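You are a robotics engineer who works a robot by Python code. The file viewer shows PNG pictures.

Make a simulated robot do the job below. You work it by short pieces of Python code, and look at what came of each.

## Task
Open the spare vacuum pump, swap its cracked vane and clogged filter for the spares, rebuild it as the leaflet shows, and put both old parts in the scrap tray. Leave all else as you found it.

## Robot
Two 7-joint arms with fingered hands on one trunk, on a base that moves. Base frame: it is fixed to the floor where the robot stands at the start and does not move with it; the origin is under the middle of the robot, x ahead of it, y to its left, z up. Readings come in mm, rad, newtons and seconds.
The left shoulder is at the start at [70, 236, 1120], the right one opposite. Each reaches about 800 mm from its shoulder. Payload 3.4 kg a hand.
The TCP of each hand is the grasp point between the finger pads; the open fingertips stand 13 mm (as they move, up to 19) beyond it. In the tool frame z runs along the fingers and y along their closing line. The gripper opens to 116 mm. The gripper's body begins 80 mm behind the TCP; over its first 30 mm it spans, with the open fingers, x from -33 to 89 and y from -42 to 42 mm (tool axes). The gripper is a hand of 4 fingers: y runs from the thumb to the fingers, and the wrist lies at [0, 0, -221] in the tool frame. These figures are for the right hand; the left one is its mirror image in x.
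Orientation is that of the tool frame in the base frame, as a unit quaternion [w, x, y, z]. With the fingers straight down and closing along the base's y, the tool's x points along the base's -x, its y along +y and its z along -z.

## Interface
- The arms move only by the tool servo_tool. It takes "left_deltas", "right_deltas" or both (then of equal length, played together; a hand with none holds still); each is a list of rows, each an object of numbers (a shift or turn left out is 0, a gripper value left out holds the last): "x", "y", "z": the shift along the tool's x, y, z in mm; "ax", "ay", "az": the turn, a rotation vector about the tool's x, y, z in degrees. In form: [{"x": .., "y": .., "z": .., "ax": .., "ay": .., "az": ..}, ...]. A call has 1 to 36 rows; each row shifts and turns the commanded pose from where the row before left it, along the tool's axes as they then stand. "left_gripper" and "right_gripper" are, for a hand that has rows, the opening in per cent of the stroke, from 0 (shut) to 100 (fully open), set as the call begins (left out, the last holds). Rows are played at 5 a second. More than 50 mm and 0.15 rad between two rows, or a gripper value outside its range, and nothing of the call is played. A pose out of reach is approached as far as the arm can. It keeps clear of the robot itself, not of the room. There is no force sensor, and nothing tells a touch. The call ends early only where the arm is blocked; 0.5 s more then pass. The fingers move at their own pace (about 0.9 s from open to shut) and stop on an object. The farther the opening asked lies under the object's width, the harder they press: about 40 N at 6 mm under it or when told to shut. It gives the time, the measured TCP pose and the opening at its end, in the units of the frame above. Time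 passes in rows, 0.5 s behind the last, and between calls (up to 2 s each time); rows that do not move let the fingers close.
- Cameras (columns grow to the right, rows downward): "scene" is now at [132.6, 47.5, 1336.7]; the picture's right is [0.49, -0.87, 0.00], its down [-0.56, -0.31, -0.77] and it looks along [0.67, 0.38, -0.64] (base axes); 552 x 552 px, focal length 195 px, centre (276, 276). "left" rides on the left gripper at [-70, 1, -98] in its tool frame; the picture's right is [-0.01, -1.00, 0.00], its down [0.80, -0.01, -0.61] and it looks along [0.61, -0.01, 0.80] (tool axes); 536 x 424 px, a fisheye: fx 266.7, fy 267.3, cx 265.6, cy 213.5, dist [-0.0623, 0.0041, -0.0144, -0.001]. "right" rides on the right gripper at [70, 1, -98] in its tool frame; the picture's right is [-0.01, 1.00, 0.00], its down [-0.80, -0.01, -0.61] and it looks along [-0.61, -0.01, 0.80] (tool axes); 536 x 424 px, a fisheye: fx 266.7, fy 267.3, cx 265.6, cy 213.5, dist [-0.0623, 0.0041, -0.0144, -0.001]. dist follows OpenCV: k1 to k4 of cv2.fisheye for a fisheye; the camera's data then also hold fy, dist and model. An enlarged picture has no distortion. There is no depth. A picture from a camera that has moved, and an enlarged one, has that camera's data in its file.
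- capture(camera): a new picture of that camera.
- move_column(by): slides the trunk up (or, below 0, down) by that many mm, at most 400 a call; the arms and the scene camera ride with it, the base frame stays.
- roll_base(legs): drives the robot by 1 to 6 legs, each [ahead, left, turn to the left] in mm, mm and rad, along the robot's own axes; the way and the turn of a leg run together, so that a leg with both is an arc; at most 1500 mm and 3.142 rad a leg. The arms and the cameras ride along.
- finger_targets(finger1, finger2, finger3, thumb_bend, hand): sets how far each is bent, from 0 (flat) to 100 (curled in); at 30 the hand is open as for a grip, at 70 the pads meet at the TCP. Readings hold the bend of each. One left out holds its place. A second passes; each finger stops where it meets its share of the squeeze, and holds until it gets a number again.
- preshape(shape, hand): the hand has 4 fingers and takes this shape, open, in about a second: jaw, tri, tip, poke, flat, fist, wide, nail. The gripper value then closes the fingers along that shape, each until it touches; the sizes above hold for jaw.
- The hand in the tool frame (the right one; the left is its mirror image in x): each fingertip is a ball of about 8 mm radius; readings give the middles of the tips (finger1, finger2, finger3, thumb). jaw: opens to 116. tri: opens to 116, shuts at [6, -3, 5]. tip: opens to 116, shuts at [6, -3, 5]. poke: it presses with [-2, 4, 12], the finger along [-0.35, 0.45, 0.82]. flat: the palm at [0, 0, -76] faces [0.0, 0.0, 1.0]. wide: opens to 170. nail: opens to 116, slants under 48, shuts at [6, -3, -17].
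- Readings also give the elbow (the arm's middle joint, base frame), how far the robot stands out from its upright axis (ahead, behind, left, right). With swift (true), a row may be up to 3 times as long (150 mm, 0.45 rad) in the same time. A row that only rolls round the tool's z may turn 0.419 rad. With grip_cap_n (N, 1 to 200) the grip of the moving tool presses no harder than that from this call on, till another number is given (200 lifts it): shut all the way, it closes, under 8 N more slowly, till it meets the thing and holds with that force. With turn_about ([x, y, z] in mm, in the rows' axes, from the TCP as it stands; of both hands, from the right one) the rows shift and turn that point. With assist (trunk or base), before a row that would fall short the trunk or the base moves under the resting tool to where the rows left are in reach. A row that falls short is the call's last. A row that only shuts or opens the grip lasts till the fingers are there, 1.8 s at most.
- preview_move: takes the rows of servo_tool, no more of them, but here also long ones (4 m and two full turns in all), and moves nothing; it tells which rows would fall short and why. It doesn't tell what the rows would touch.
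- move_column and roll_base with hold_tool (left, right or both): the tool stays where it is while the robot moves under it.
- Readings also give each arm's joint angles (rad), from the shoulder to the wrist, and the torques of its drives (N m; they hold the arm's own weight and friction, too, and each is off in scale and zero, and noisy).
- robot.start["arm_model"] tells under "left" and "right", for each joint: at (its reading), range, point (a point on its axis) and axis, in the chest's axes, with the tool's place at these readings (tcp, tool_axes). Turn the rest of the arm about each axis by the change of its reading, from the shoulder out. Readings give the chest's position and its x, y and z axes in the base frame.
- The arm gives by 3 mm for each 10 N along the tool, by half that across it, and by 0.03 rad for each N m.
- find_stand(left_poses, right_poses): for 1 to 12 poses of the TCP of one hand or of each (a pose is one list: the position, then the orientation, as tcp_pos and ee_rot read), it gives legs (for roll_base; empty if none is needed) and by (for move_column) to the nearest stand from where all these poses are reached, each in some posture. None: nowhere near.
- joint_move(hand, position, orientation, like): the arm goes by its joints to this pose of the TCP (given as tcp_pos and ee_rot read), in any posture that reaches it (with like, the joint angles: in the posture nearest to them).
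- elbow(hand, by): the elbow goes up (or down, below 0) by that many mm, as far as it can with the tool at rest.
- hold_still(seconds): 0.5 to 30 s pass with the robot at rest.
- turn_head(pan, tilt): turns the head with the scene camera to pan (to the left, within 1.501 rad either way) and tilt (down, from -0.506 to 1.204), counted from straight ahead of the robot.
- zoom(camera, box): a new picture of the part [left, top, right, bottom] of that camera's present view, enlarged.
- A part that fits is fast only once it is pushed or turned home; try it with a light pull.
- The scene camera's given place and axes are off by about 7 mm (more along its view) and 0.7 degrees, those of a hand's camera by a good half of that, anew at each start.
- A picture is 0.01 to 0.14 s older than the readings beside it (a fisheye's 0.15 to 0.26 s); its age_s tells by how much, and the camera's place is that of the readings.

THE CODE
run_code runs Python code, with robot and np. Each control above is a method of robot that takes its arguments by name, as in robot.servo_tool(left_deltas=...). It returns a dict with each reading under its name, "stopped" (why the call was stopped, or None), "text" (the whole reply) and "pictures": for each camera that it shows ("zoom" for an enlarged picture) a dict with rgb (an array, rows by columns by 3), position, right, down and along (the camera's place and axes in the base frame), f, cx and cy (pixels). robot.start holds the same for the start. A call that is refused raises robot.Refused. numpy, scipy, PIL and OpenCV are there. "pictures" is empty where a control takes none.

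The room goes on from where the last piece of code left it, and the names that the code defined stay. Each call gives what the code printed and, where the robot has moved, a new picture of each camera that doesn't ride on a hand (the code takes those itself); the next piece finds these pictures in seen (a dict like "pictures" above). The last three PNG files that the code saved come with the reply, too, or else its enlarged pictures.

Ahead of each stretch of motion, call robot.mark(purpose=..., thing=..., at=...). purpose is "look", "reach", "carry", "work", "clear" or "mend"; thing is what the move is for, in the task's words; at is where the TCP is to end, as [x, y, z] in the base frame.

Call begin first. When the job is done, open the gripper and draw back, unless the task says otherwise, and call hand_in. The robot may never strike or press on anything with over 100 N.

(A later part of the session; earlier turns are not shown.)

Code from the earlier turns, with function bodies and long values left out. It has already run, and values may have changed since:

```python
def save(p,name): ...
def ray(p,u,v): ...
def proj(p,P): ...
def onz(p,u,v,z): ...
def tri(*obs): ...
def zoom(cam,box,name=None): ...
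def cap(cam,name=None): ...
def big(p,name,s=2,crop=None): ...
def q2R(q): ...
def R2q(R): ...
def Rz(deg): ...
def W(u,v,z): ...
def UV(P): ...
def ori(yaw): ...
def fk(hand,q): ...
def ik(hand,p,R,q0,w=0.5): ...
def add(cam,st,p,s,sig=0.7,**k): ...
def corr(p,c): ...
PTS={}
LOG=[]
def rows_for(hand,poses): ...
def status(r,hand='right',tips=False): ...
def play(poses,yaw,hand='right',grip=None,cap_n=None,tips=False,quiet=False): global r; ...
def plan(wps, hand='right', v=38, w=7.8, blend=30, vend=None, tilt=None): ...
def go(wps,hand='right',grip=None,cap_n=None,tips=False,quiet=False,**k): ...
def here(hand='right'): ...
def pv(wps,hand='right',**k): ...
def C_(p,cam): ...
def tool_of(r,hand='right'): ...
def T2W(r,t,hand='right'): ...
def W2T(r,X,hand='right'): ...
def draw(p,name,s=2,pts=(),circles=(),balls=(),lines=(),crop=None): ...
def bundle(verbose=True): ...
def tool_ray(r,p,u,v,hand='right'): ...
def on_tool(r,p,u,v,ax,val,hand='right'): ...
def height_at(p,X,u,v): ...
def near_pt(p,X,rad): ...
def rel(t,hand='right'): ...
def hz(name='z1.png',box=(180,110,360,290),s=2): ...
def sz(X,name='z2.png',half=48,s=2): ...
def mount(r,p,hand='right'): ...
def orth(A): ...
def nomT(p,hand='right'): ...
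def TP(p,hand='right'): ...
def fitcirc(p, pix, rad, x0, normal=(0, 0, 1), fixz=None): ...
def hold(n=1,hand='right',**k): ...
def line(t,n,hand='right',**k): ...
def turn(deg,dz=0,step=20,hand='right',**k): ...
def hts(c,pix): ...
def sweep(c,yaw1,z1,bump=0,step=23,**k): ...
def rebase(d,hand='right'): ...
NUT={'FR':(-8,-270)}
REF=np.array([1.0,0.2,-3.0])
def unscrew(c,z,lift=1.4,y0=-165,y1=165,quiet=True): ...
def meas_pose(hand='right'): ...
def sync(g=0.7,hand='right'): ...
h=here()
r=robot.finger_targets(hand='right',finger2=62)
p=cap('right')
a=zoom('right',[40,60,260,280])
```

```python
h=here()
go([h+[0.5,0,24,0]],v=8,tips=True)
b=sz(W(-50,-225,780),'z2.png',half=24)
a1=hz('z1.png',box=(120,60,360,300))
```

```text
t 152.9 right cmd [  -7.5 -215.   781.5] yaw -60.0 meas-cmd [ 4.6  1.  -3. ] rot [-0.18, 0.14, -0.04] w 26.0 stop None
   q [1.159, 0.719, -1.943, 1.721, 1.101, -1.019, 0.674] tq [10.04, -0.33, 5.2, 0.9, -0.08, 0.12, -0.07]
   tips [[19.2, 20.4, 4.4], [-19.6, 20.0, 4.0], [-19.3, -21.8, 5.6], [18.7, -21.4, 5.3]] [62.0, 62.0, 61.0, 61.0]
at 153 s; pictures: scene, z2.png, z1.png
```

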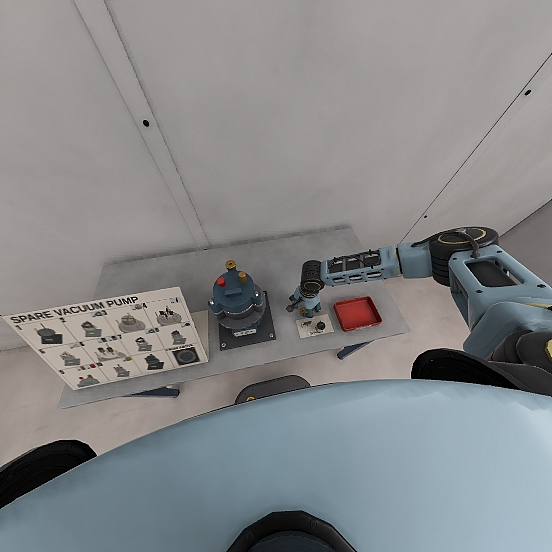

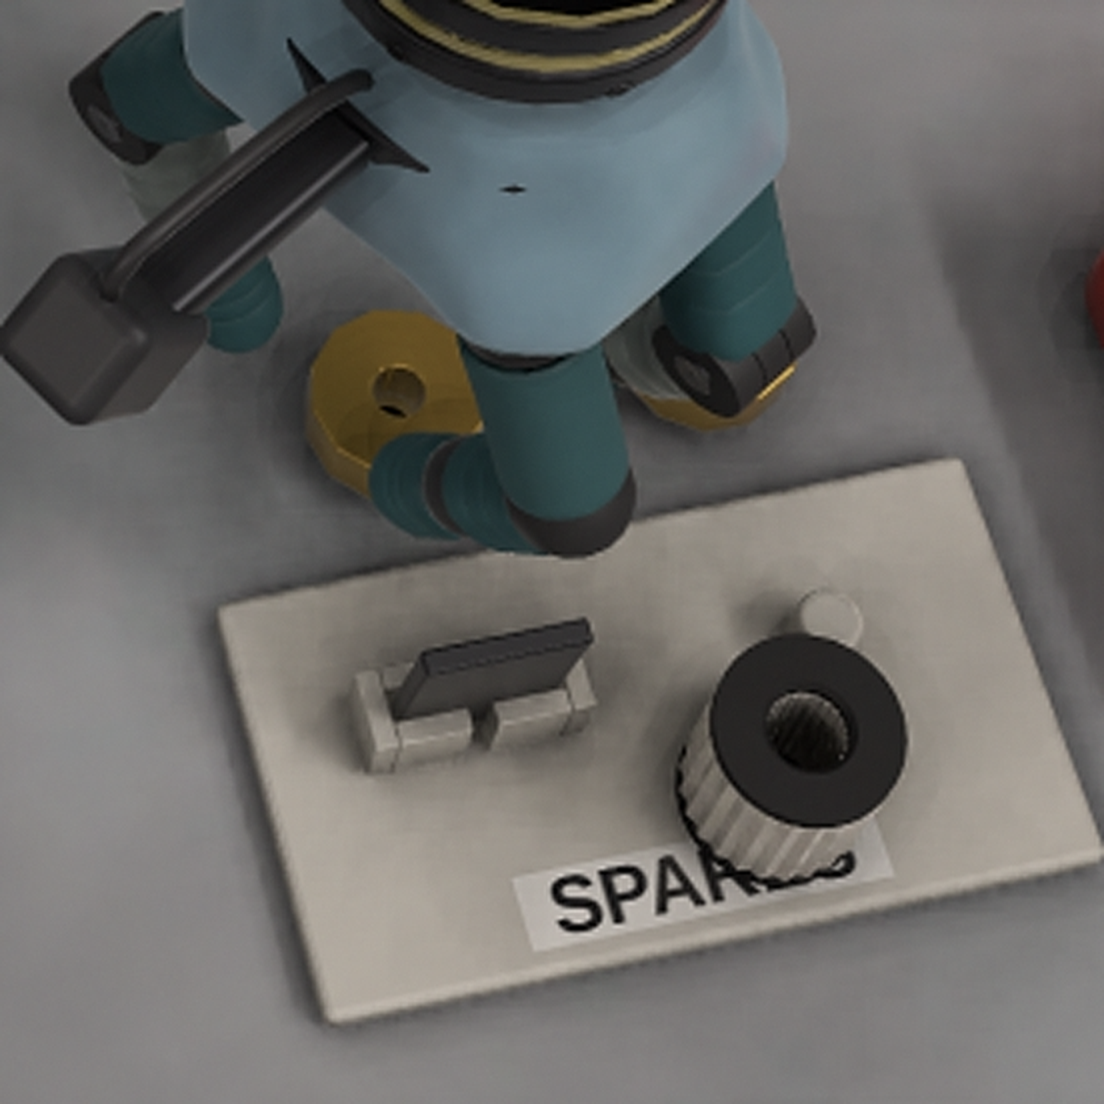

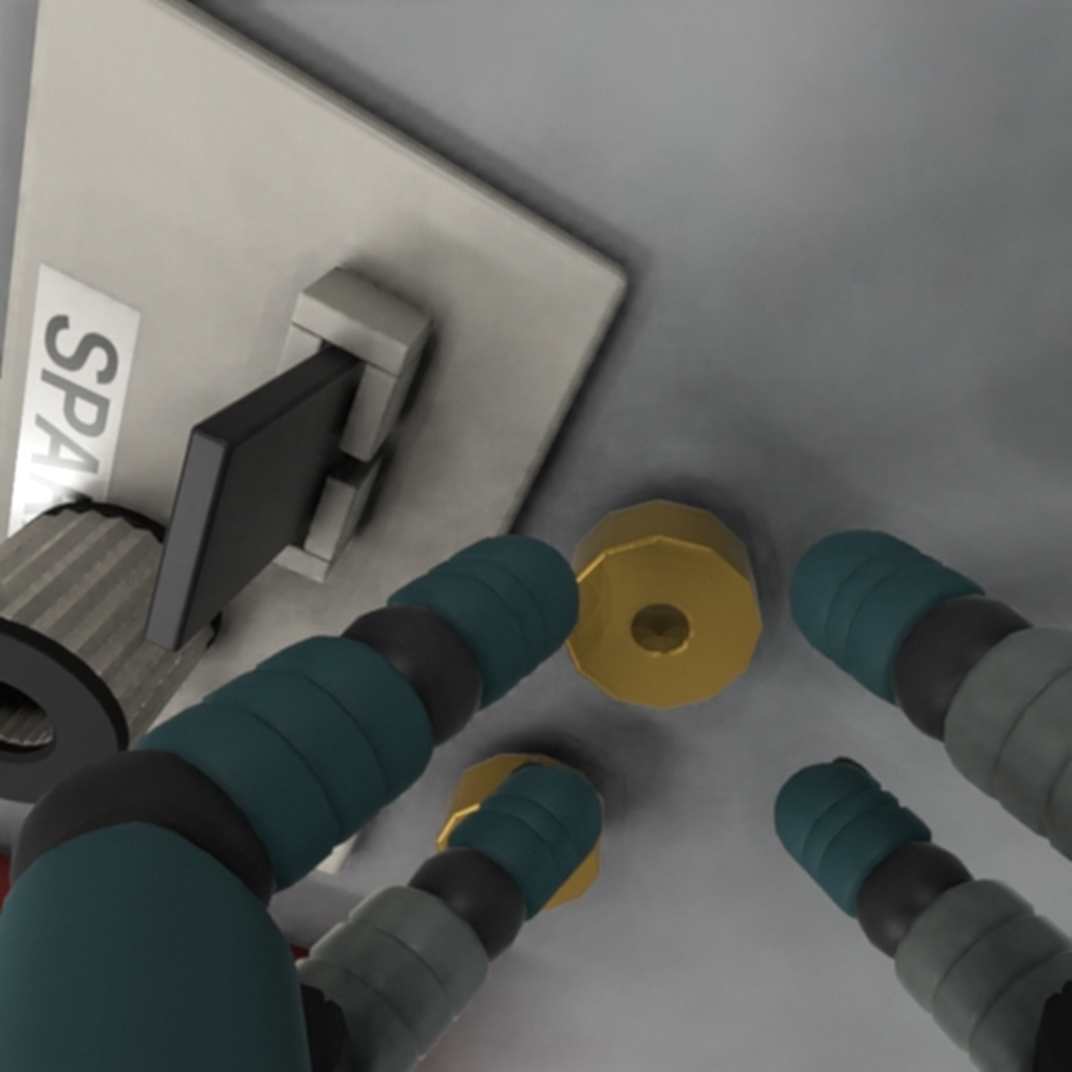

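```python
for hnd,P,yaw,rr in LOG:
    q=np.array(rr['right_joint angles']); pf,Rf,_=fk('right',q); Cx=np.array(rr['chest axes']).T
    pw=np.array(rr['chest position'])+Cx@pf
    print('%6.1f'%rr['time'],'cmd',UV(P),'%5.0f'%yaw,'meas',UV(rr['right_tcp_pos'])-UV(P),'fk',UV(pw)-UV(P),'chest',UV(rr['chest position']),rr['robot x, y, heading'],rr['trunk travel left (down, up)'][1])
```

```text
11.7 cmd [  -0.  -40. 1130.]   -80 meas [-2.  -1.8  1.9] fk [-3.5 -2.7  2.5] chest [-387.6  -39.7 1271.7] [252.9, 321.4, 0.317] 162.0
  14.5 cmd [ -22.2  -50.9 1045. ]  -150 meas [-3.6 -2.8  1.5] fk [-5.6 -4.6  2.5] chest [-388.7  -40.6 1270.9] [252.9, 321.4, 0.317] 162.0
  16.1 cmd [ -19.6  -49.2 1005.8]  -150 meas [-2.7 -2.   3.2] fk [-5.3 -3.6  2.7] chest [-388.8  -40.9 1270.3] [252.9, 321.3, 0.317] 162.0
  16.9 cmd [ -23.3  -51.6 1006.5]  -150 meas [ 1.4 -0.7  1. ] fk [-1.  -2.1 -0.3] chest [-388.8  -41.1 1270.2] [252.9, 321.3, 0.317] 162.0
  18.6 cmd [ -23.3  -51.6 1006.5]  -150 meas [ 0.8  0.9 -3.1] fk [-1.6 -1.4 -2.1] chest [-388.8  -40.9 1270.2] [252.9, 321.3, 0.317] 162.0
  19.5 cmd [ -23.3  -51.6 1006.5]  -150 meas [ 0.1  1.6 -0.2] fk [-3.1 -0.2  0.9] chest [-390.2  -40.7 1271.1] [252.9, 321.4, 0.317] 162.0
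  22.3 cmd [ -23.3  -51.6 1007.5]     0 meas [ 1.7 -0.5 -1.8] fk [-0.7 -1.9 -2.7] chest [-387.4  -40.7 1269.5] [252.9, 321.4, 0.317] 162.0
  24.6 cmd [ -23.3  -51.6 1009. ]   135 meas [ 1.7 -1.3 -2.8] fk [-0.8 -2.7 -1.1] chest [-387.1  -40.7 1268.7] [252.9, 321.4, 0.317] 162.0
  25.9 cmd [ -23.3  -51.6 1015. ]   135 meas [ 0.5  0.  -1. ] fk [-0.  -2.2 -1.4] chest [-386.7  -41.2 1268.7] [252.9, 321.4, 0.317] 162.0
  29.4 cmd [ -23.3  -51.6 1015. ]  -160 meas [ 0.6 -1.3 -2.2] fk [-0.2 -1.5 -0.1] chest [-386.7  -41.  1272.8] [252.9, 321.4, 0.317] 162.0
  30.1 cmd [ -24.   -51.4 1008.3]  -160 meas [-1.   0.1 -1.3] fk [-1.3 -1.3 -0.3] chest [-386.7  -41.  1272.8] [252.9, 321.4, 0.317] 162.0
  31.4 cmd [ -24.   -51.4 1008.3]  -160 meas [-0.1 -0.1 -0.8] fk [-1.2 -2.3 -0.8] chest [-386.7  -41.3 1272.8] [252.9, 321.4, 0.317] 162.0
  32.9 cmd [ -24.   -51.4 1008.3]  -115 meas [ 1.4 -2.6 -0.8] fk [ 1.  -2.8  1.6] chest [-386.7  -41.2 1270.7] [252.9, 321.4, 0.317] 162.0
  34.2 cmd [ -24.   -51.4 1008.3]  -115 meas [-0.3 -0.5 -0.6] fk [-0.4 -2.9  0. ] chest [-387.2  -41.1 1269.7] [252.9, 321.4, 0.317] 162.0
  37.5 cmd [ -24.   -51.4 1011.3]   160 meas [ 0.9 -0.9 -3.1] fk [-1.5 -1.9 -2.9] chest [-387.9  -40.5 1267.8] [252.9, 321.3, 0.317] 162.0
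  38.4 cmd [ -24.   -51.4 1015.3]   160 meas [ 0.8 -1.  -4.1] fk [-1.4 -2.7 -5. ] chest [-388.7  -40.1 1268. ] [252.9, 321.4, 0.317] 162.0
  42.1 cmd [ -24.1  -51.2 1010. ]  -165 meas [-0.   0.8 -3.2] fk [ 0.  -2.9 -2.3] chest [-387.4  -41.3 1270.1] [252.9, 321.4, 0.317] 162.0
  43.4 cmd [ -24.1  -51.2 1010. ]  -165 meas [ 1.6 -1.2 -3.9] fk [-1.3 -3.  -3.4] chest [-388.   -41.  1270.6] [252.9, 321.3, 0.317] 162.0
  47.3 cmd [ -24.1  -51.2 1015. ]   162 meas [ 1.  -2.6 -5.1] fk [-0.9 -3.8 -4.4] chest [-388.3  -41.7 1268.3] [252.9, 321.3, 0.317] 162.0
  51.1 cmd [ -24.1  -51.2 1013. ]  -165 meas [ 0.5 -1.6 -2.8] fk [-1.6 -2.5 -1.1] chest [-389.   -41.2 1271.7] [252.9, 321.4, 0.317] 162.0
  52.6 cmd [ -24.1  -51.2 1013. ]  -165 meas [ 1.3 -2.8 -4.6] fk [-0.5 -4.2 -3.4] chest [-387.2  -41.5 1271.4] [252.9, 321.4, 0.317] 162.0
  56.6 cmd [ -24.1  -51.2 1018. ]   162 meas [ 0.5 -4.9 -4. ] fk [-1.  -5.7 -2.2] chest [-388.2  -43.  1269.1] [253.0, 321.3, 0.317] 162.0
  60.5 cmd [ -24.1  -51.2 1014. ]  -165 meas [ 2.1  0.1 -1.4] fk [-0.3 -1.8 -2.6] chest [-388.1  -40.3 1269.5] [252.9, 321.4, 0.317] 162.0
  61.7 cmd [ -24.1  -51.2 1014. ]  -165 meas [ 0.9 -0.1 -3.7] fk [-0.5 -1.7 -3.3] chest [-387.9  -40.4 1269.4] [252.9, 321.4, 0.317] 162.0
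  65.5 cmd [ -23.5  -51.3 1018. ]   162 meas [-0.4 -0.1 -1.2] fk [-1.6 -1.6 -1.9] chest [-388.   -40.4 1269. ] [252.9, 321.3, 0.317] 162.0
  70.6 cmd [  -8. -270.  800.]    10 meas [ 0.6 -0.8 -1.6] fk [ 0.4 -1.5  0.1] chest [-387.3  -41.7 1271.3] [252.9, 321.4, 0.317] 162.0
  72.1 cmd [  -8.  -270.   759.6]     0 meas [ 0.2 -1.1 -1.1] fk [-0.2 -1.4 -1. ] chest [-387.3  -41.6 1271.3] [252.9, 321.4, 0.317] 162.0
  73.5 cmd [  -8.  -270.   759.6]     0 meas [ 0.1 -1.1 -1.1] fk [-1.1 -1.  -0.9] chest [-387.4  -41.6 1271.3] [252.9, 321.4, 0.317] 162.0
  78.9 cmd [ -23.5   68.  1035. ]  -165 meas [ 0.   2.4 -3.9] fk [-1.1 -0.6 -1.9] chest [-387.1  -40.8 1271. ] [252.9, 321.4, 0.317] 162.0
  80.1 cmd [ -23.2   68.1 1006. ]  -165 meas [-0.1 -2.5 -0. ] fk [ 0.4 -4.3  2.5] chest [-387.1  -41.  1271. ] [252.9, 321.4, 0.317] 162.0
  81.4 cmd [ -23.2   68.1 1006. ]  -165 meas [ 0.1 -2.2 -0.3] fk [ 0.3 -2.4  1.5] chest [-387.8  -38.9 1270.1] [252.9, 321.4, 0.317] 162.0
  85.3 cmd [ -23.2   68.1 1007.4]   165 meas [-0.3 -2.2 -1.3] fk [ 0.9 -2.4 -1.2] chest [-386.9  -38.  1272.2] [252.9, 321.4, 0.317] 162.0
  89.1 cmd [ -23.2   68.9 1007.8]  -165 meas [ 1.8 -2.5  0.2] fk [ 0.9 -4.6  0.3] chest [-387.7  -41.  1270.1] [252.9, 321.4, 0.317] 162.0
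  91.1 cmd [ -23.2   68.9 1007.8]  -165 meas [ 1.6 -3.  -0. ] fk [-0.4 -4.5 -0.6] chest [-387.7  -40.7 1270. ] [252.9, 321.4, 0.317] 162.0
  95.0 cmd [ -23.2   68.9 1009.2]   165 meas [ 1.9 -2.7 -1.8] fk [ 0.8 -2.5  0.8] chest [-387.2  -38.1 1272.2] [252.9, 321.3, 0.317] 162.0
  98.8 cmd [ -23.2   68.9 1009.2]  -165 meas [ 0.5 -4.1  0.8] fk [-0.3 -5.6  1.7] chest [-388.   -40.7 1268.3] [252.9, 321.4, 0.317] 162.0
  99.9 cmd [ -23.2   68.9 1009.2]  -165 meas [ 0.3 -3.9  0.7] fk [-0.4 -5.4  1.6] chest [-388.2  -40.6 1268.2] [252.9, 321.4, 0.317] 162.0
 103.8 cmd [ -23.2   68.9 1010.6]   165 meas [ 0.8 -3.7  0.1] fk [-0.7 -5.2  0.9] chest [-388.8  -40.9 1274.6] [252.9, 321.3, 0.317] 162.0
 107.7 cmd [ -23.2   68.9 1010.6]  -165 meas [ 1.8 -3.1  0.9] fk [ 0.4 -3.8  0.4] chest [-388.5  -39.8 1268.4] [252.9, 321.4, 0.317] 162.0
 109.0 cmd [ -23.2   68.9 1010.6]  -165 meas [ 1.6 -2.5  1.1] fk [ 0.4 -3.6  0.4] chest [-388.5  -39.5 1268.4] [252.9, 321.4, 0.317] 162.0
 112.9 cmd [ -23.2   68.9 1014.6]   165 meas [ 1.2 -2.3 -1. ] fk [ 0.1 -3.6 -2. ] chest [-387.4  -40.1 1269.2] [252.9, 321.3, 0.317] 162.0
 115.8 cmd [ -23.5   69.8 1011.2]   -45 meas [ 2.4 -2.2 -0.2] fk [-0.4 -3.2  1.6] chest [-388.5  -39.7 1267.9] [252.9, 321.4, 0.317] 162.0
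 117.1 cmd [ -23.5   69.8 1011.2]   -45 meas [ 2.3 -2.7 -0.1] fk [-0.3 -3.1  0.3] chest [-388.4  -39.7 1267.8] [252.9, 321.4, 0.317] 162.0
 120.0 cmd [ -23.5   69.8 1015.2]   165 meas [ 3.  -2.8 -1.6] fk [ 0.6 -4.1 -0.6] chest [-387.3  -39.2 1273.4] [252.9, 321.4, 0.317] 162.0
 122.2 cmd [ -23.5   69.8 1011.8]    15 meas [ 1.8 -4.   1.4] fk [ 0.  -5.3  2. ] chest [-388.4  -40.4 1268.3] [252.9, 321.4, 0.317] 162.0
 123.5 cmd [ -23.5   69.8 1011.8]    15 meas [ 1.8 -3.  -0.7] fk [-1.  -4.2  1.5] chest [-388.5  -40.  1268.2] [252.9, 321.4, 0.317] 162.0
 125.8 cmd [ -23.5   69.8 1015.8]   165 meas [ 2.  -3.4  1.2] fk [-0.1 -4.8  2. ] chest [-388.6  -40.6 1270.2] [252.9, 321.4, 0.317] 162.0
 131.4 cmd [  -8. -215.  772.]     0 meas [-0.1 -1.3  3.1] fk [-1.6 -3.7  2.3] chest [-387.7  -42.4 1269.5] [252.9, 321.4, 0.317] 162.0
 133.2 cmd [  -8.  -215.   757.8]     0 meas [ 1.3 -0.6  1. ] fk [ 0.6 -2.8  0.5] chest [-387.9  -42.5 1269.5] [252.9, 321.4, 0.317] 162.0
 134.7 cmd [  -8.  -215.   757.8]     0 meas [ 1.1 -0.6  0.7] fk [-0.1 -1.9  0.1] chest [-387.9  -42.5 1269.4] [252.9, 321.4, 0.317] 162.0
 140.9 cmd [  80.4    7.7 1035. ]  -175 meas [ 2.5 -0.3 -1.4] fk [ 0.5 -1.8  0.2] chest [-387.3  -39.6 1268.1] [252.9, 321.4, 0.317] 162.0
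 141.6 cmd [  81.7    7.5 1033.8]  -175 meas [ 1.2 -0.4 -0.1] fk [-0.9 -1.6  1.4] chest [-387.3  -39.6 1268.1] [252.9, 321.4, 0.317] 162.0
 146.1 cmd [  -8. -215.  772.]   -60 meas [-4.6 -2.4  1.7] fk [-5.  -3.5  3. ] chest [-388.5  -41.6 1272.4] [252.9, 321.4, 0.317] 162.0
 147.5 cmd [  -8.  -215.   757.5]   -60 meas [ 0.5 -0.   0.8] fk [-0.2 -0.7  1.5] chest [-388.8  -41.5 1272.4] [252.9, 321.4, 0.317] 162.0
 150.7 cmd [  -8.  -215.   757.5]   -60 meas [3.  0.1 0.8] fk [2.7 0.3 0.3] chest [-387.6  -41.2 1270.6] [252.9, 321.4, 0.317] 162.0
 152.9 cmd [  -7.5 -215.   781.5]   -60 meas [ 4.6  1.  -3. ] fk [ 1.8 -1.7 -1.9] chest [-388.4  -41.9 1271. ] [252.9, 321.4, 0.317] 162.0
at 153 s; pictures: none, as the robot has not moved
```

```python
sync(0.5)
robot.mark(purpose='reach',thing='back nut of the pump',at=PTS['nB'].tolist())
go([(-5,-215,850,-65),(30,-175,1075,-115),(80.4,7.7,1075,-170),(80.4,7.7,1033,-180)],blend=[40,80,30],grip=17)
sync(0.5)
Zr8=hz('z1.png',box=(200,130,335,265))
```

```text
sync [ 4.3  0.8 -2.2] [-0.23, 0.12, -0.05]
t 157.8 right cmd [  80.4    7.7 1033. ] yaw -180.0 meas-cmd [-0.1  2.8 -1.3] rot [-0.28, 0.39, -0.14] w 18.7 stop None
   q [1.574, 0.068, -1.634, 1.312, 1.592, -1.515, 2.813] tq [13.26, -0.27, 6.25, -0.46, -0.12, 0.07, -0.02]
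   sync [-0.1  3.4 -1.7] [-0.29, 0.34, -0.11]
at 158 s; pictures: scene, z1.png
```

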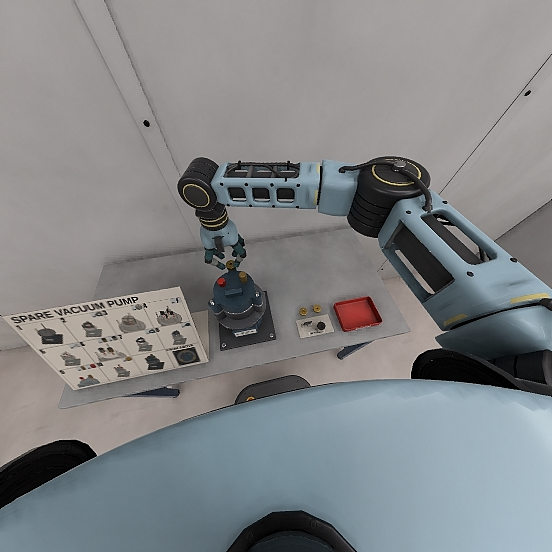

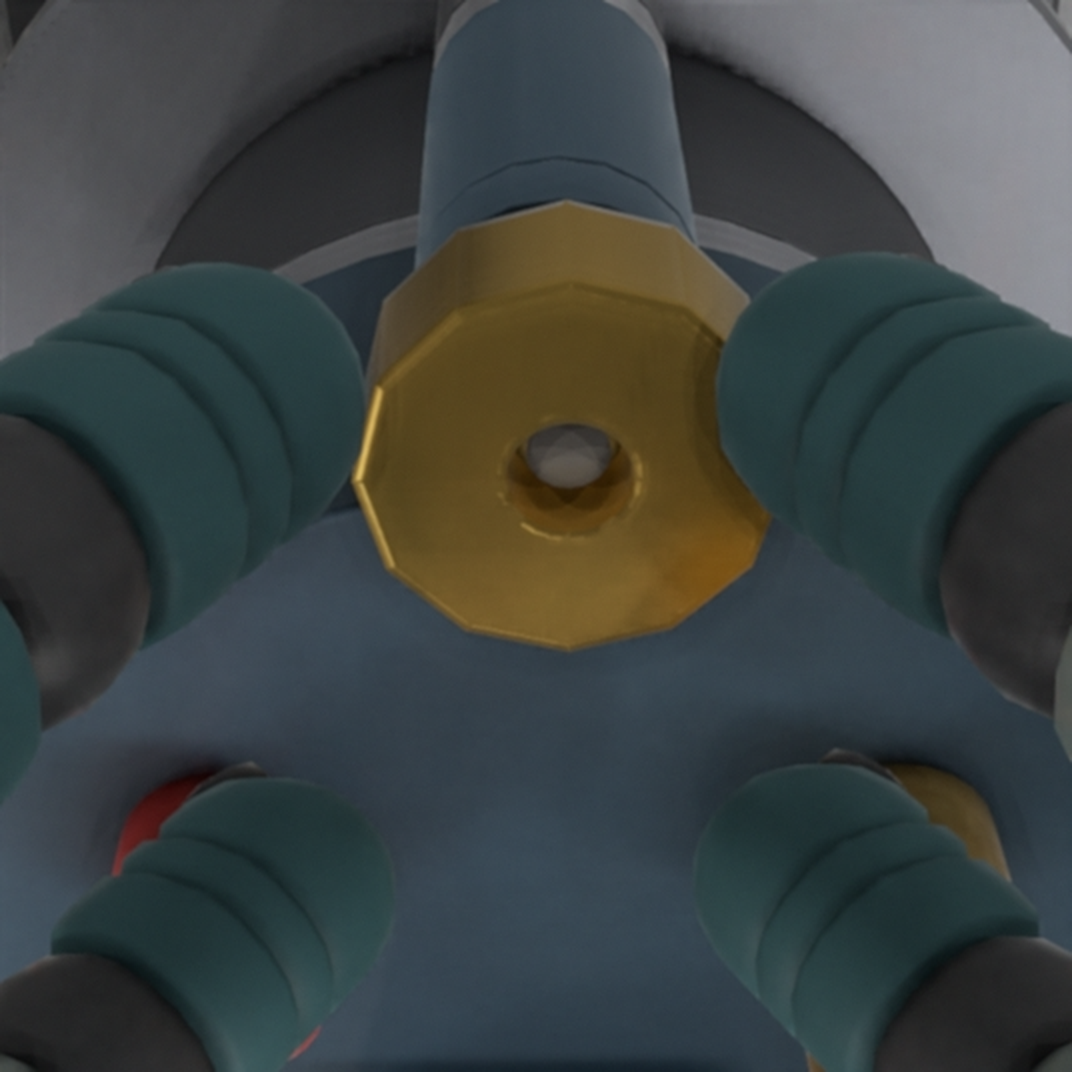

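```python
c,e=fitcirc(TP(Zr8),np.array([(352,482),(386,571),(464,631),(568,652),(673,629),(753,568),(569,281),(453,309),(376,386)])/2,15,[0,0,25]); print(c,e)
t=rel(c-REF); print(t); cB=tuple(t[:2]); z0=t[2]
go([t+[0,0,12,0],t],v=10,blend=3)
a0=hz('z1.png',box=(222,165,312,255),s=1)
robot.mark(purpose='work',thing='back nut of the pump',at=PTS['nB'].tolist())
hold(1,grip=0,cap_n=8,tips=True)
sweep(cB,150,z0+1.4,tips=True)
a1=hz('z2.png',box=(222,165,312,255),s=1)
unscrew(cB,z0+1.4,y0=-180,y1=150); unscrew(cB,z0+2.8,y0=-180,y1=150); unscrew(cB,z0+4.1,y0=-180,y1=150)
a1=hz('z3.png',box=(222,165,312,255),s=2)
```

```text
[ 1.8  2.1 22.2] [ 0.   0.1  0.  -0.1 -0.   0.1 -0.1  0.1 -0.1]
[  81.1    7.5 1007.  -180. ]
t 159.0 right cmd [  81.1    7.5 1007. ] yaw -180.0 meas-cmd [-0.7 -1.8  1. ] rot [-0.28, 0.39, -0.14] w 18.7 stop None
   q [1.532, 0.072, -1.658, 1.307, 1.559, -1.48, 2.808] tq [12.7, -1.89, 5.5, -0.33, -0.14, 0.21, -0.05]
t 160.2 right cmd [  81.1    7.5 1007. ] yaw -180.0 meas-cmd [ 0.5 -1.4 -1.8] rot [-0.28, 0.39, -0.14] w 3.0 stop None
   q [1.532, 0.072, -1.658, 1.307, 1.559, -1.478, 2.808] tq [14.04, -0.63, 6.24, -0.18, -0.09, 0.23, -0.08]
   tips [[19.0, 8.9, 3.9], [-18.3, 9.3, 4.0], [-19.4, -9.0, 4.6], [20.0, -6.7, 4.0]] [70.0, 70.0, 69.0, 71.0]
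t 163.9 right cmd [  81.1    7.5 1008.4] yaw 150.0 meas-cmd [ 0.2 -1.7 -0.4] rot [-0.42, 0.19, 0.09] w 1.2 stop None
   q [1.539, 0.07, -1.665, 1.309, 1.562, -1.475, -2.953] tq [15.83, -0.75, 7.28, -1.42, -0.83, 0.49, -0.18]
   tips [[18.2, 7.3, 3.6], [-18.7, 7.7, 4.4], [-18.9, -8.5, 2.2], [20.0, -4.1, 2.9]] [71.0, 71.0, 70.0, 73.0]
t 173.5 right cmd [  81.1    7.5 1009.8] yaw 150.0 meas-cmd [ 0.1 -0.9 -0.3] rot [-0.01, 0.26, 0.09] w 3.5 stop None
   q [1.534, 0.077, -1.658, 1.316, 1.56, -1.473, -2.951] tq [16.15, -0.25, 8.33, -0.41, -0.41, 0.06, -0.13]
   tips [[19.4, 7.4, 3.6], [-18.8, 8.3, 3.4], [-18.3, -8.8, 2.8], [19.3, -6.1, 3.3]] [70.0, 70.0, 70.0, 73.0]
t 183.4 right cmd [  81.1    7.5 1011.2] yaw 150.0 meas-cmd [ 0.1 -1.4 -0.6] rot [-0.22, 0.35, -0.13] w 2.5 stop None
   q [1.569, 0.075, -1.656, 1.318, 1.592, -1.491, -2.948] tq [14.34, -0.4, 6.38, -0.59, -0.28, -0.03, -0.03]
   tips [[19.0, 8.8, 3.6], [-19.3, 7.6, 3.6], [-18.7, -6.8, 4.2], [19.7, -7.2, 4.1]] [70.0, 71.0, 71.0, 73.0]
t 192.9 right cmd [  81.1    7.5 1012.5] yaw 150.0 meas-cmd [0.4 0.3 0.7] rot [-0.21, 0.09, 0.09] w 2.6 stop None
   q [1.564, 0.075, -1.655, 1.321, 1.581, -1.489, -2.948] tq [13.26, 0.42, 5.56, -0.32, -0.36, -0.31, -0.09]
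   tips [[18.6, 9.0, 4.4], [-18.7, 6.9, 3.3], [-18.9, -6.3, 4.6], [18.8, -8.0, 3.8]] [70.0, 71.0, 71.0, 69.0]
at 193 s; pictures: scene, z1.png, z2.png, z3.png
```

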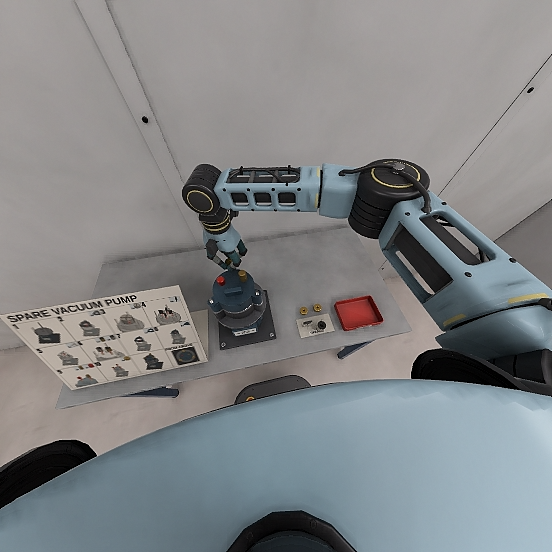

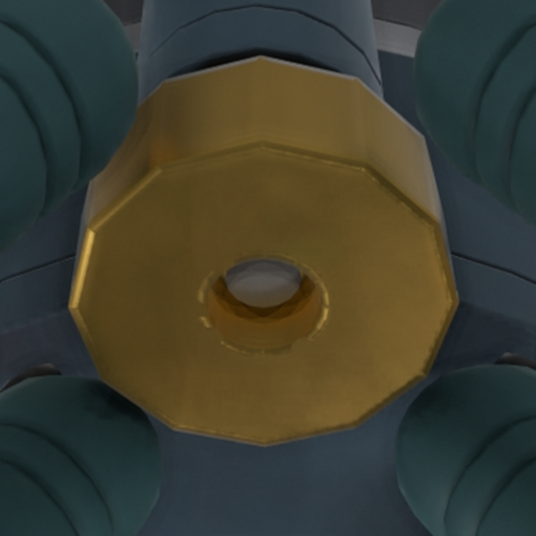

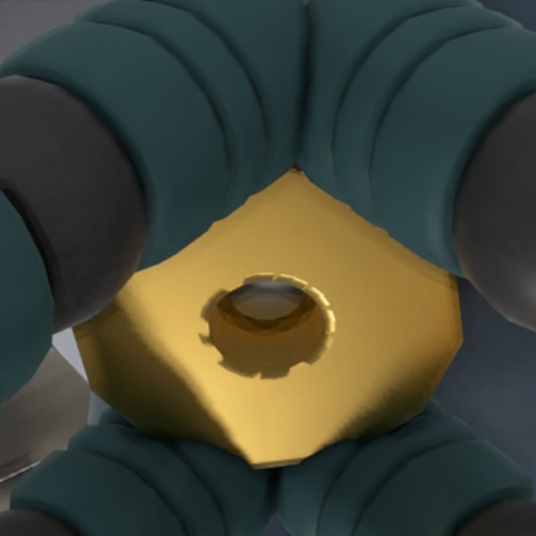

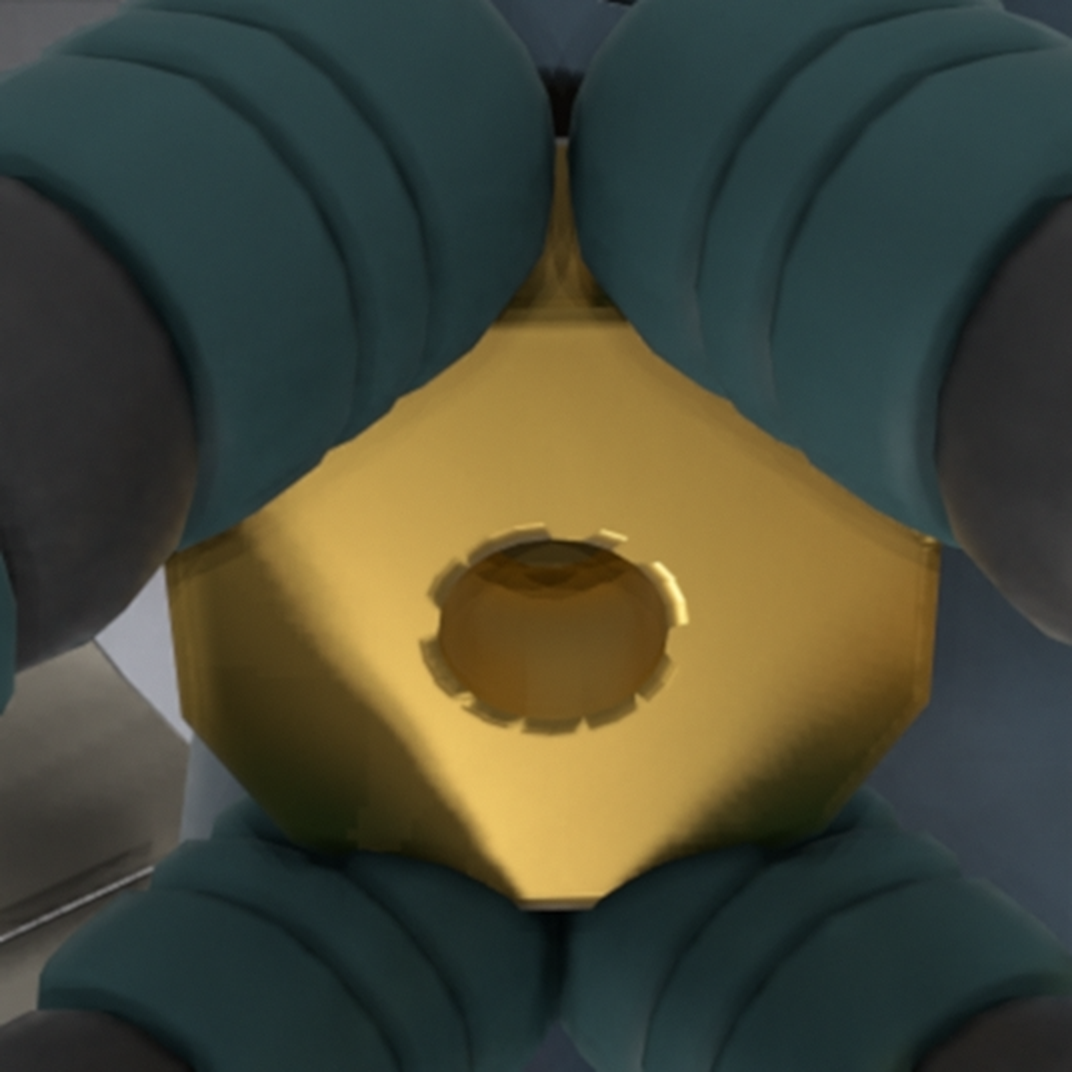

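```python
sweep(cB,-180,z0+4.8,bump=2,grip=16,quiet=True)
hold(1,grip=3,cap_n=4,tips=True)
sweep(cB,150,z0+8.8,tips=True)
a1=hz('z3.png',box=(222,165,312,255),s=2)
```

```text
t 197.9 right cmd [  81.1    7.5 1011.8] yaw -180.0 meas-cmd [ 0.7 -0.3 -0.2] rot [-0.3, 0.28, 0.1] w 10.3 stop None
   q [1.611, 0.065, -1.712, 1.307, 1.648, -1.452, 2.803] tq [13.76, -0.04, 6.21, -1.2, -0.19, 0.24, -0.09]
   tips [[18.7, 11.3, 4.3], [-18.7, 11.9, 3.8], [-19.0, -11.3, 5.1], [17.4, -11.1, 4.1]] [68.0, 68.0, 68.0, 66.0]
t 201.7 right cmd [  81.1    7.5 1015.8] yaw 150.0 meas-cmd [ 0.3 -0.2  1.2] rot [-0.42, 0.19, 0.21] w 6.5 stop None
   q [1.578, 0.072, -1.655, 1.311, 1.597, -1.496, -2.957] tq [13.09, 0.4, 6.44, -1.04, -0.49, 0.04, -0.07]
   tips [[19.0, 9.6, 3.8], [-18.5, 8.6, 4.8], [-18.5, -9.0, 3.4], [19.1, -10.4, 3.8]] [69.0, 70.0, 70.0, 68.0]
at 202 s; pictures: scene, z3.png
```

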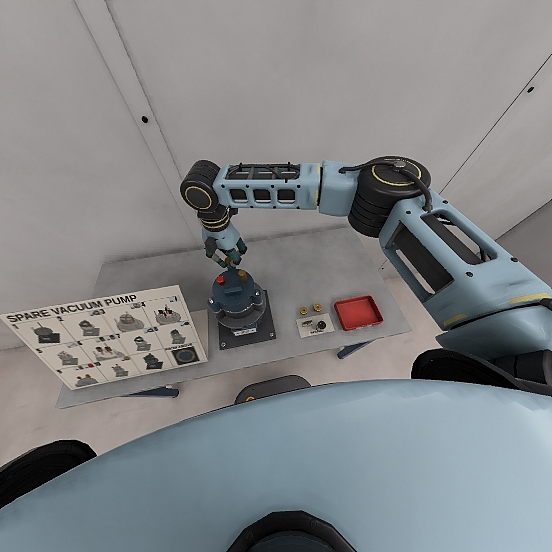

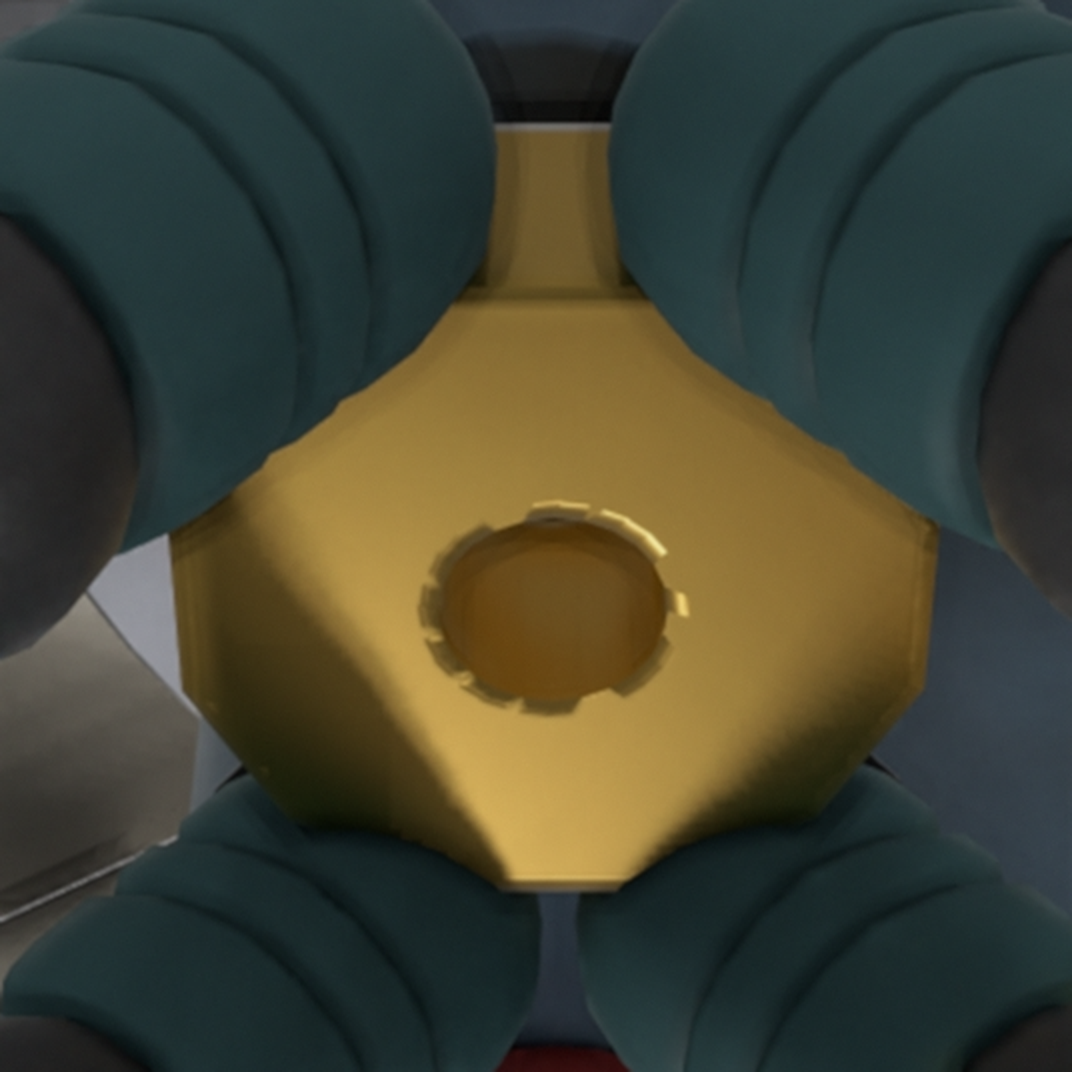

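```python
robot.mark(purpose='carry',thing='back nut of the pump',at=W(-8,-160,760).tolist())
h=here()
go([h+[0,0,22,0]],v=12,tips=True)
a0=hz('z3.png',box=(222,165,312,255),s=1)
# go on only if the nut is still at the same place in the fingers
def gold(p):
    x=p['rgb'].astype(float); m=(x[...,0]>x[...,2]*1.5)&(x[...,0]>x[...,1])&(x[...,1]>x[...,2]*1.2)
    ys,xs=np.nonzero(m); return m.sum(),xs.mean(),np.percentile(ys,99.5)
print(gold(a1),gold(a0))
assert abs(gold(a1)[2]-gold(a0)[2])<12
go([h+[0,0,55,-5],(35,-150,1065,75),(-8,-162,900,15),(-8,-160,774,0)],blend=[20,70,60])
sync(0.6)
a0=hz('z2.png',box=(222,165,312,255),s=1)
go([(-8,-160,760.2,0)],v=7)
robot.mark(purpose='clear',thing='back nut of the pump',at=W(-8,-160,800).tolist())
hold(1,grip=18,cap_n=8,tips=True)
a1=hz('z1.png',box=(200,130,335,265),s=2)
NUT['B']=(-8,-160)
```

```text
t 203.0 right cmd [  81.1    7.5 1037.8] yaw 150.0 meas-cmd [-0.2 -0.9  1.1] rot [-0.42, 0.19, -0.02] w 7.1 stop None
   q [1.597, 0.075, -1.632, 1.321, 1.609, -1.524, -2.948] tq [13.37, -0.25, 6.36, -0.26, -0.09, 0.13, -0.09]
   tips [[19.0, 9.6, 3.8], [-18.5, 8.6, 4.8], [-18.5, -9.0, 3.4], [19.1, -10.4, 3.8]] [69.0, 70.0, 70.0, 67.0]
(np.int64(84317), np.float64(277.46818553791053), np.float64(438.0)) (np.int64(87373), np.float64(273.79917136872945), np.float64(513.0))
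Traceback (most recent call last):
  File "code54", line 11, in <module>
    assert abs(gold(a1)[2]-gold(a0)[2])<12
           ^^^^^^^^^^^^^^^^^^^^^^^^^^^^^^^
AssertionError
at 203 s; pictures: scene, z3.png
```

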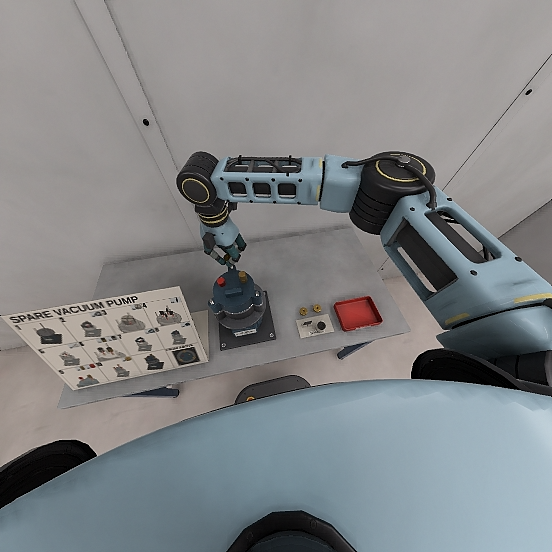

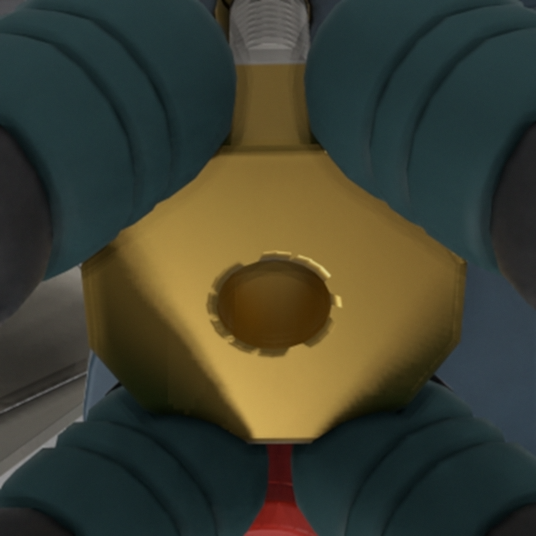

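```python
Zstud=hz('z3.png',box=(215,130,320,235),s=2); rstud=r
go([h+[0,0,55,-5],(35,-150,1065,75),(-8,-162,900,15),(-8,-160,774,0)],blend=[20,70,60])
sync(0.6)
a0=hz('z2.png',box=(222,165,312,255),s=1)
go([(-8,-160,760.5,0)],v=7)
robot.mark(purpose='clear',thing='back nut of the pump',at=W(-8,-160,800).tolist())
hold(1,grip=18,cap_n=8,tips=True)
a1=hz('z1.png',box=(200,130,335,265),s=2)
NUT['B']=(-8,-160)
```

```text
t 208.3 right cmd [  -8. -160.  774.] yaw 0.0 meas-cmd [1.  0.6 1.8] rot [-0.23, 0.04, 0.1] w 7.1 stop None
   q [1.138, 0.564, -1.925, 1.667, 1.089, -1.063, -0.278] tq [10.29, -0.83, 5.28, 1.62, -0.12, 0.11, -0.11]
   sync [ 1.  -0.4  1.7] [-0.22, 0.05, 0.13]
t 209.3 right cmd [  -8.  -160.   760.5] yaw 0.0 meas-cmd [ 0.4 -1.3  2.3] rot [-0.32, 0.17, 0.22] w 7.1 stop None
   q [1.11, 0.546, -1.932, 1.625, 1.077, -1.04, -0.284] tq [9.99, -0.83, 5.23, 1.7, -0.12, 0.16, -0.07]
t 210.3 right cmd [  -8.  -160.   760.5] yaw 0.0 meas-cmd [ 0.3 -1.4  2.4] rot [-0.32, 0.17, 0.22] w 21.9 stop None
   q [1.11, 0.546, -1.93, 1.627, 1.077, -1.038, -0.284] tq [10.16, -0.7, 4.68, 1.81, -0.07, 0.16, -0.09]
   tips [[20.1, 19.2, 5.2], [-19.2, 19.0, 4.9], [-18.9, -17.8, 4.2], [18.1, -19.1, 4.9]] [63.0, 63.0, 63.0, 62.0]
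at 210 s; pictures: scene, z3.png, z2.png, z1.png
```

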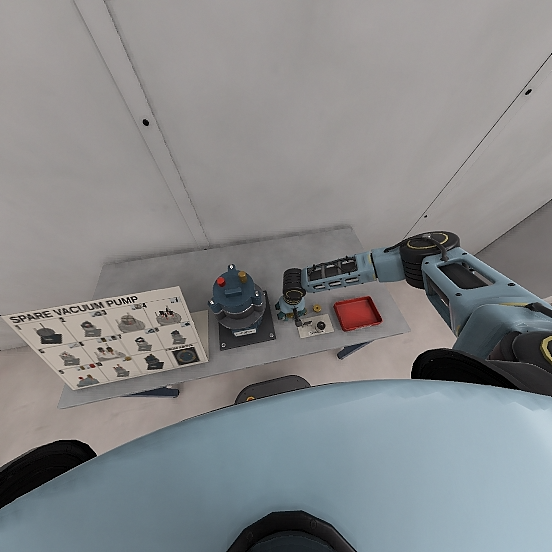

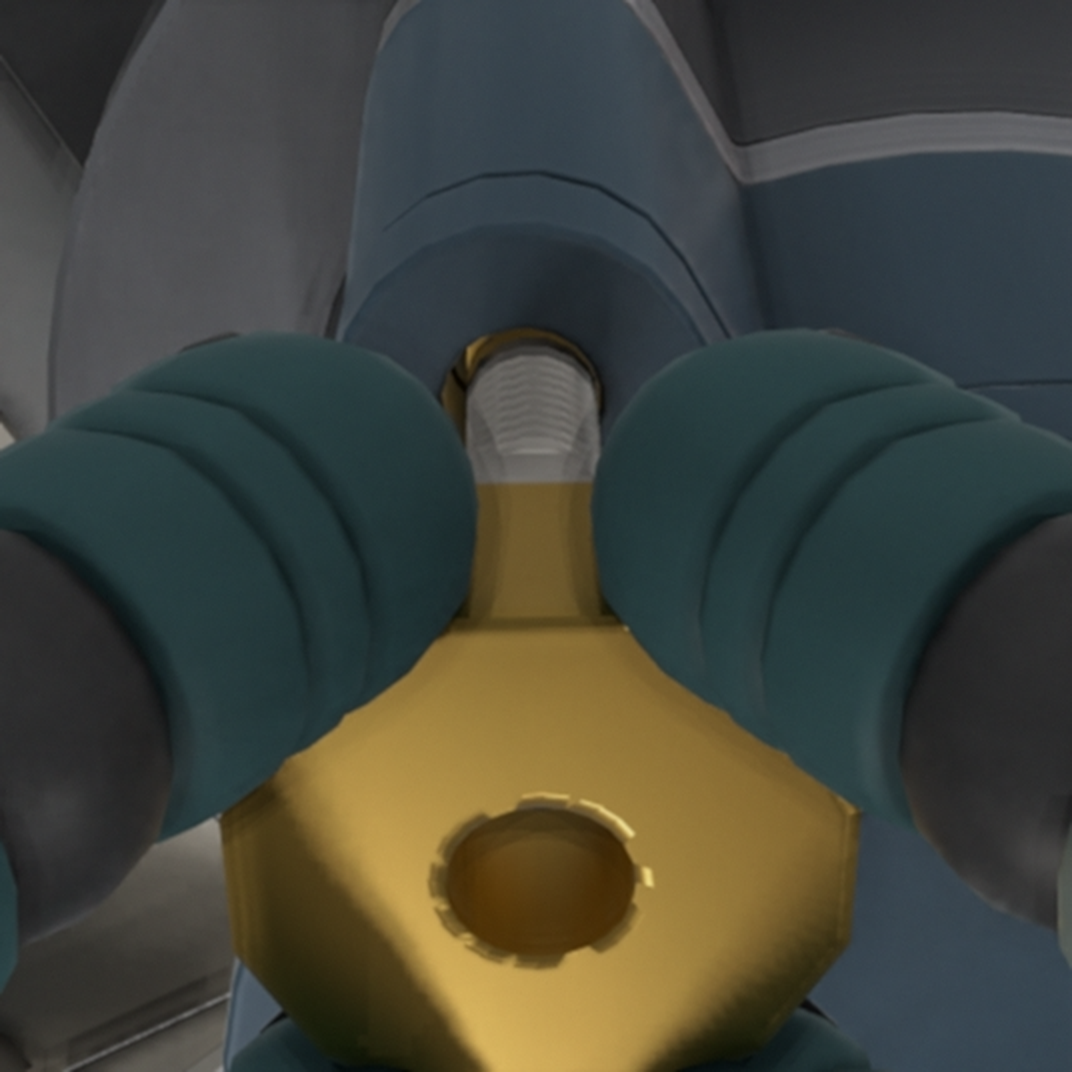

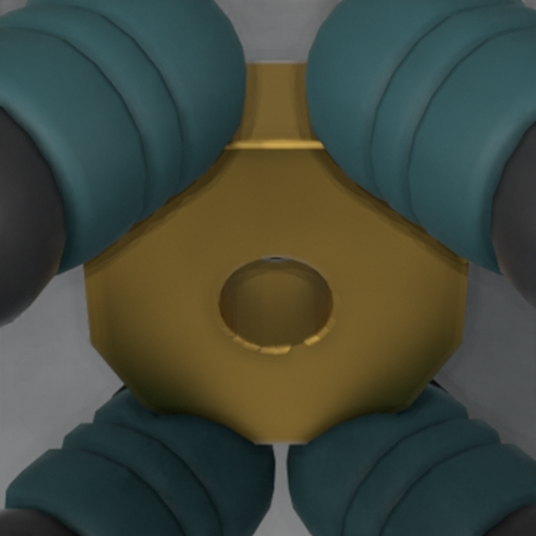

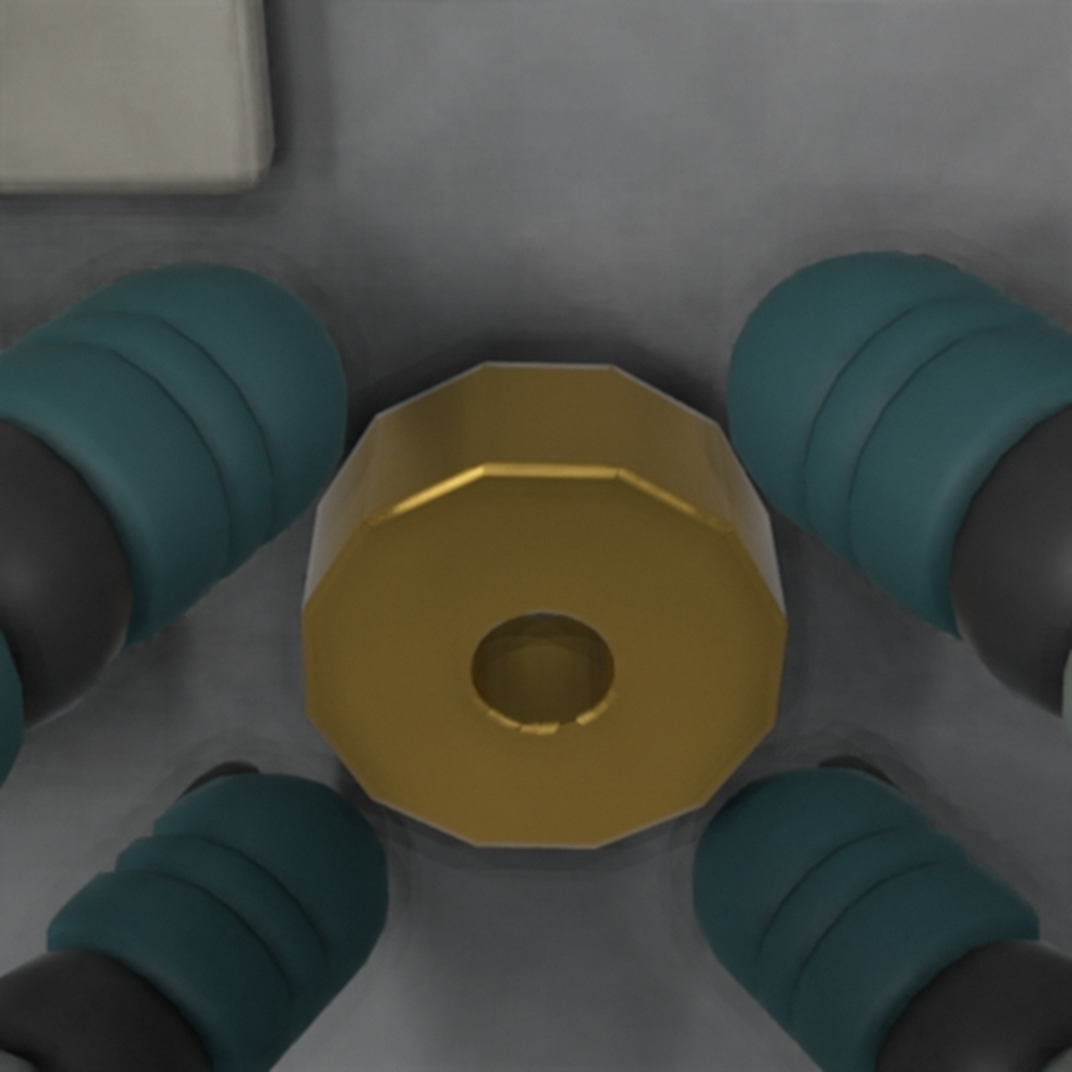

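```python
Rf=cap('right'); a=zoom('right',[250,120,480,400]); big(a,'z1.png',2); Zf=a
Zp9=sz(W(10,8,990),'z2.png',half=40)
```

```text
at 210 s; pictures: z1.png, z2.png
```

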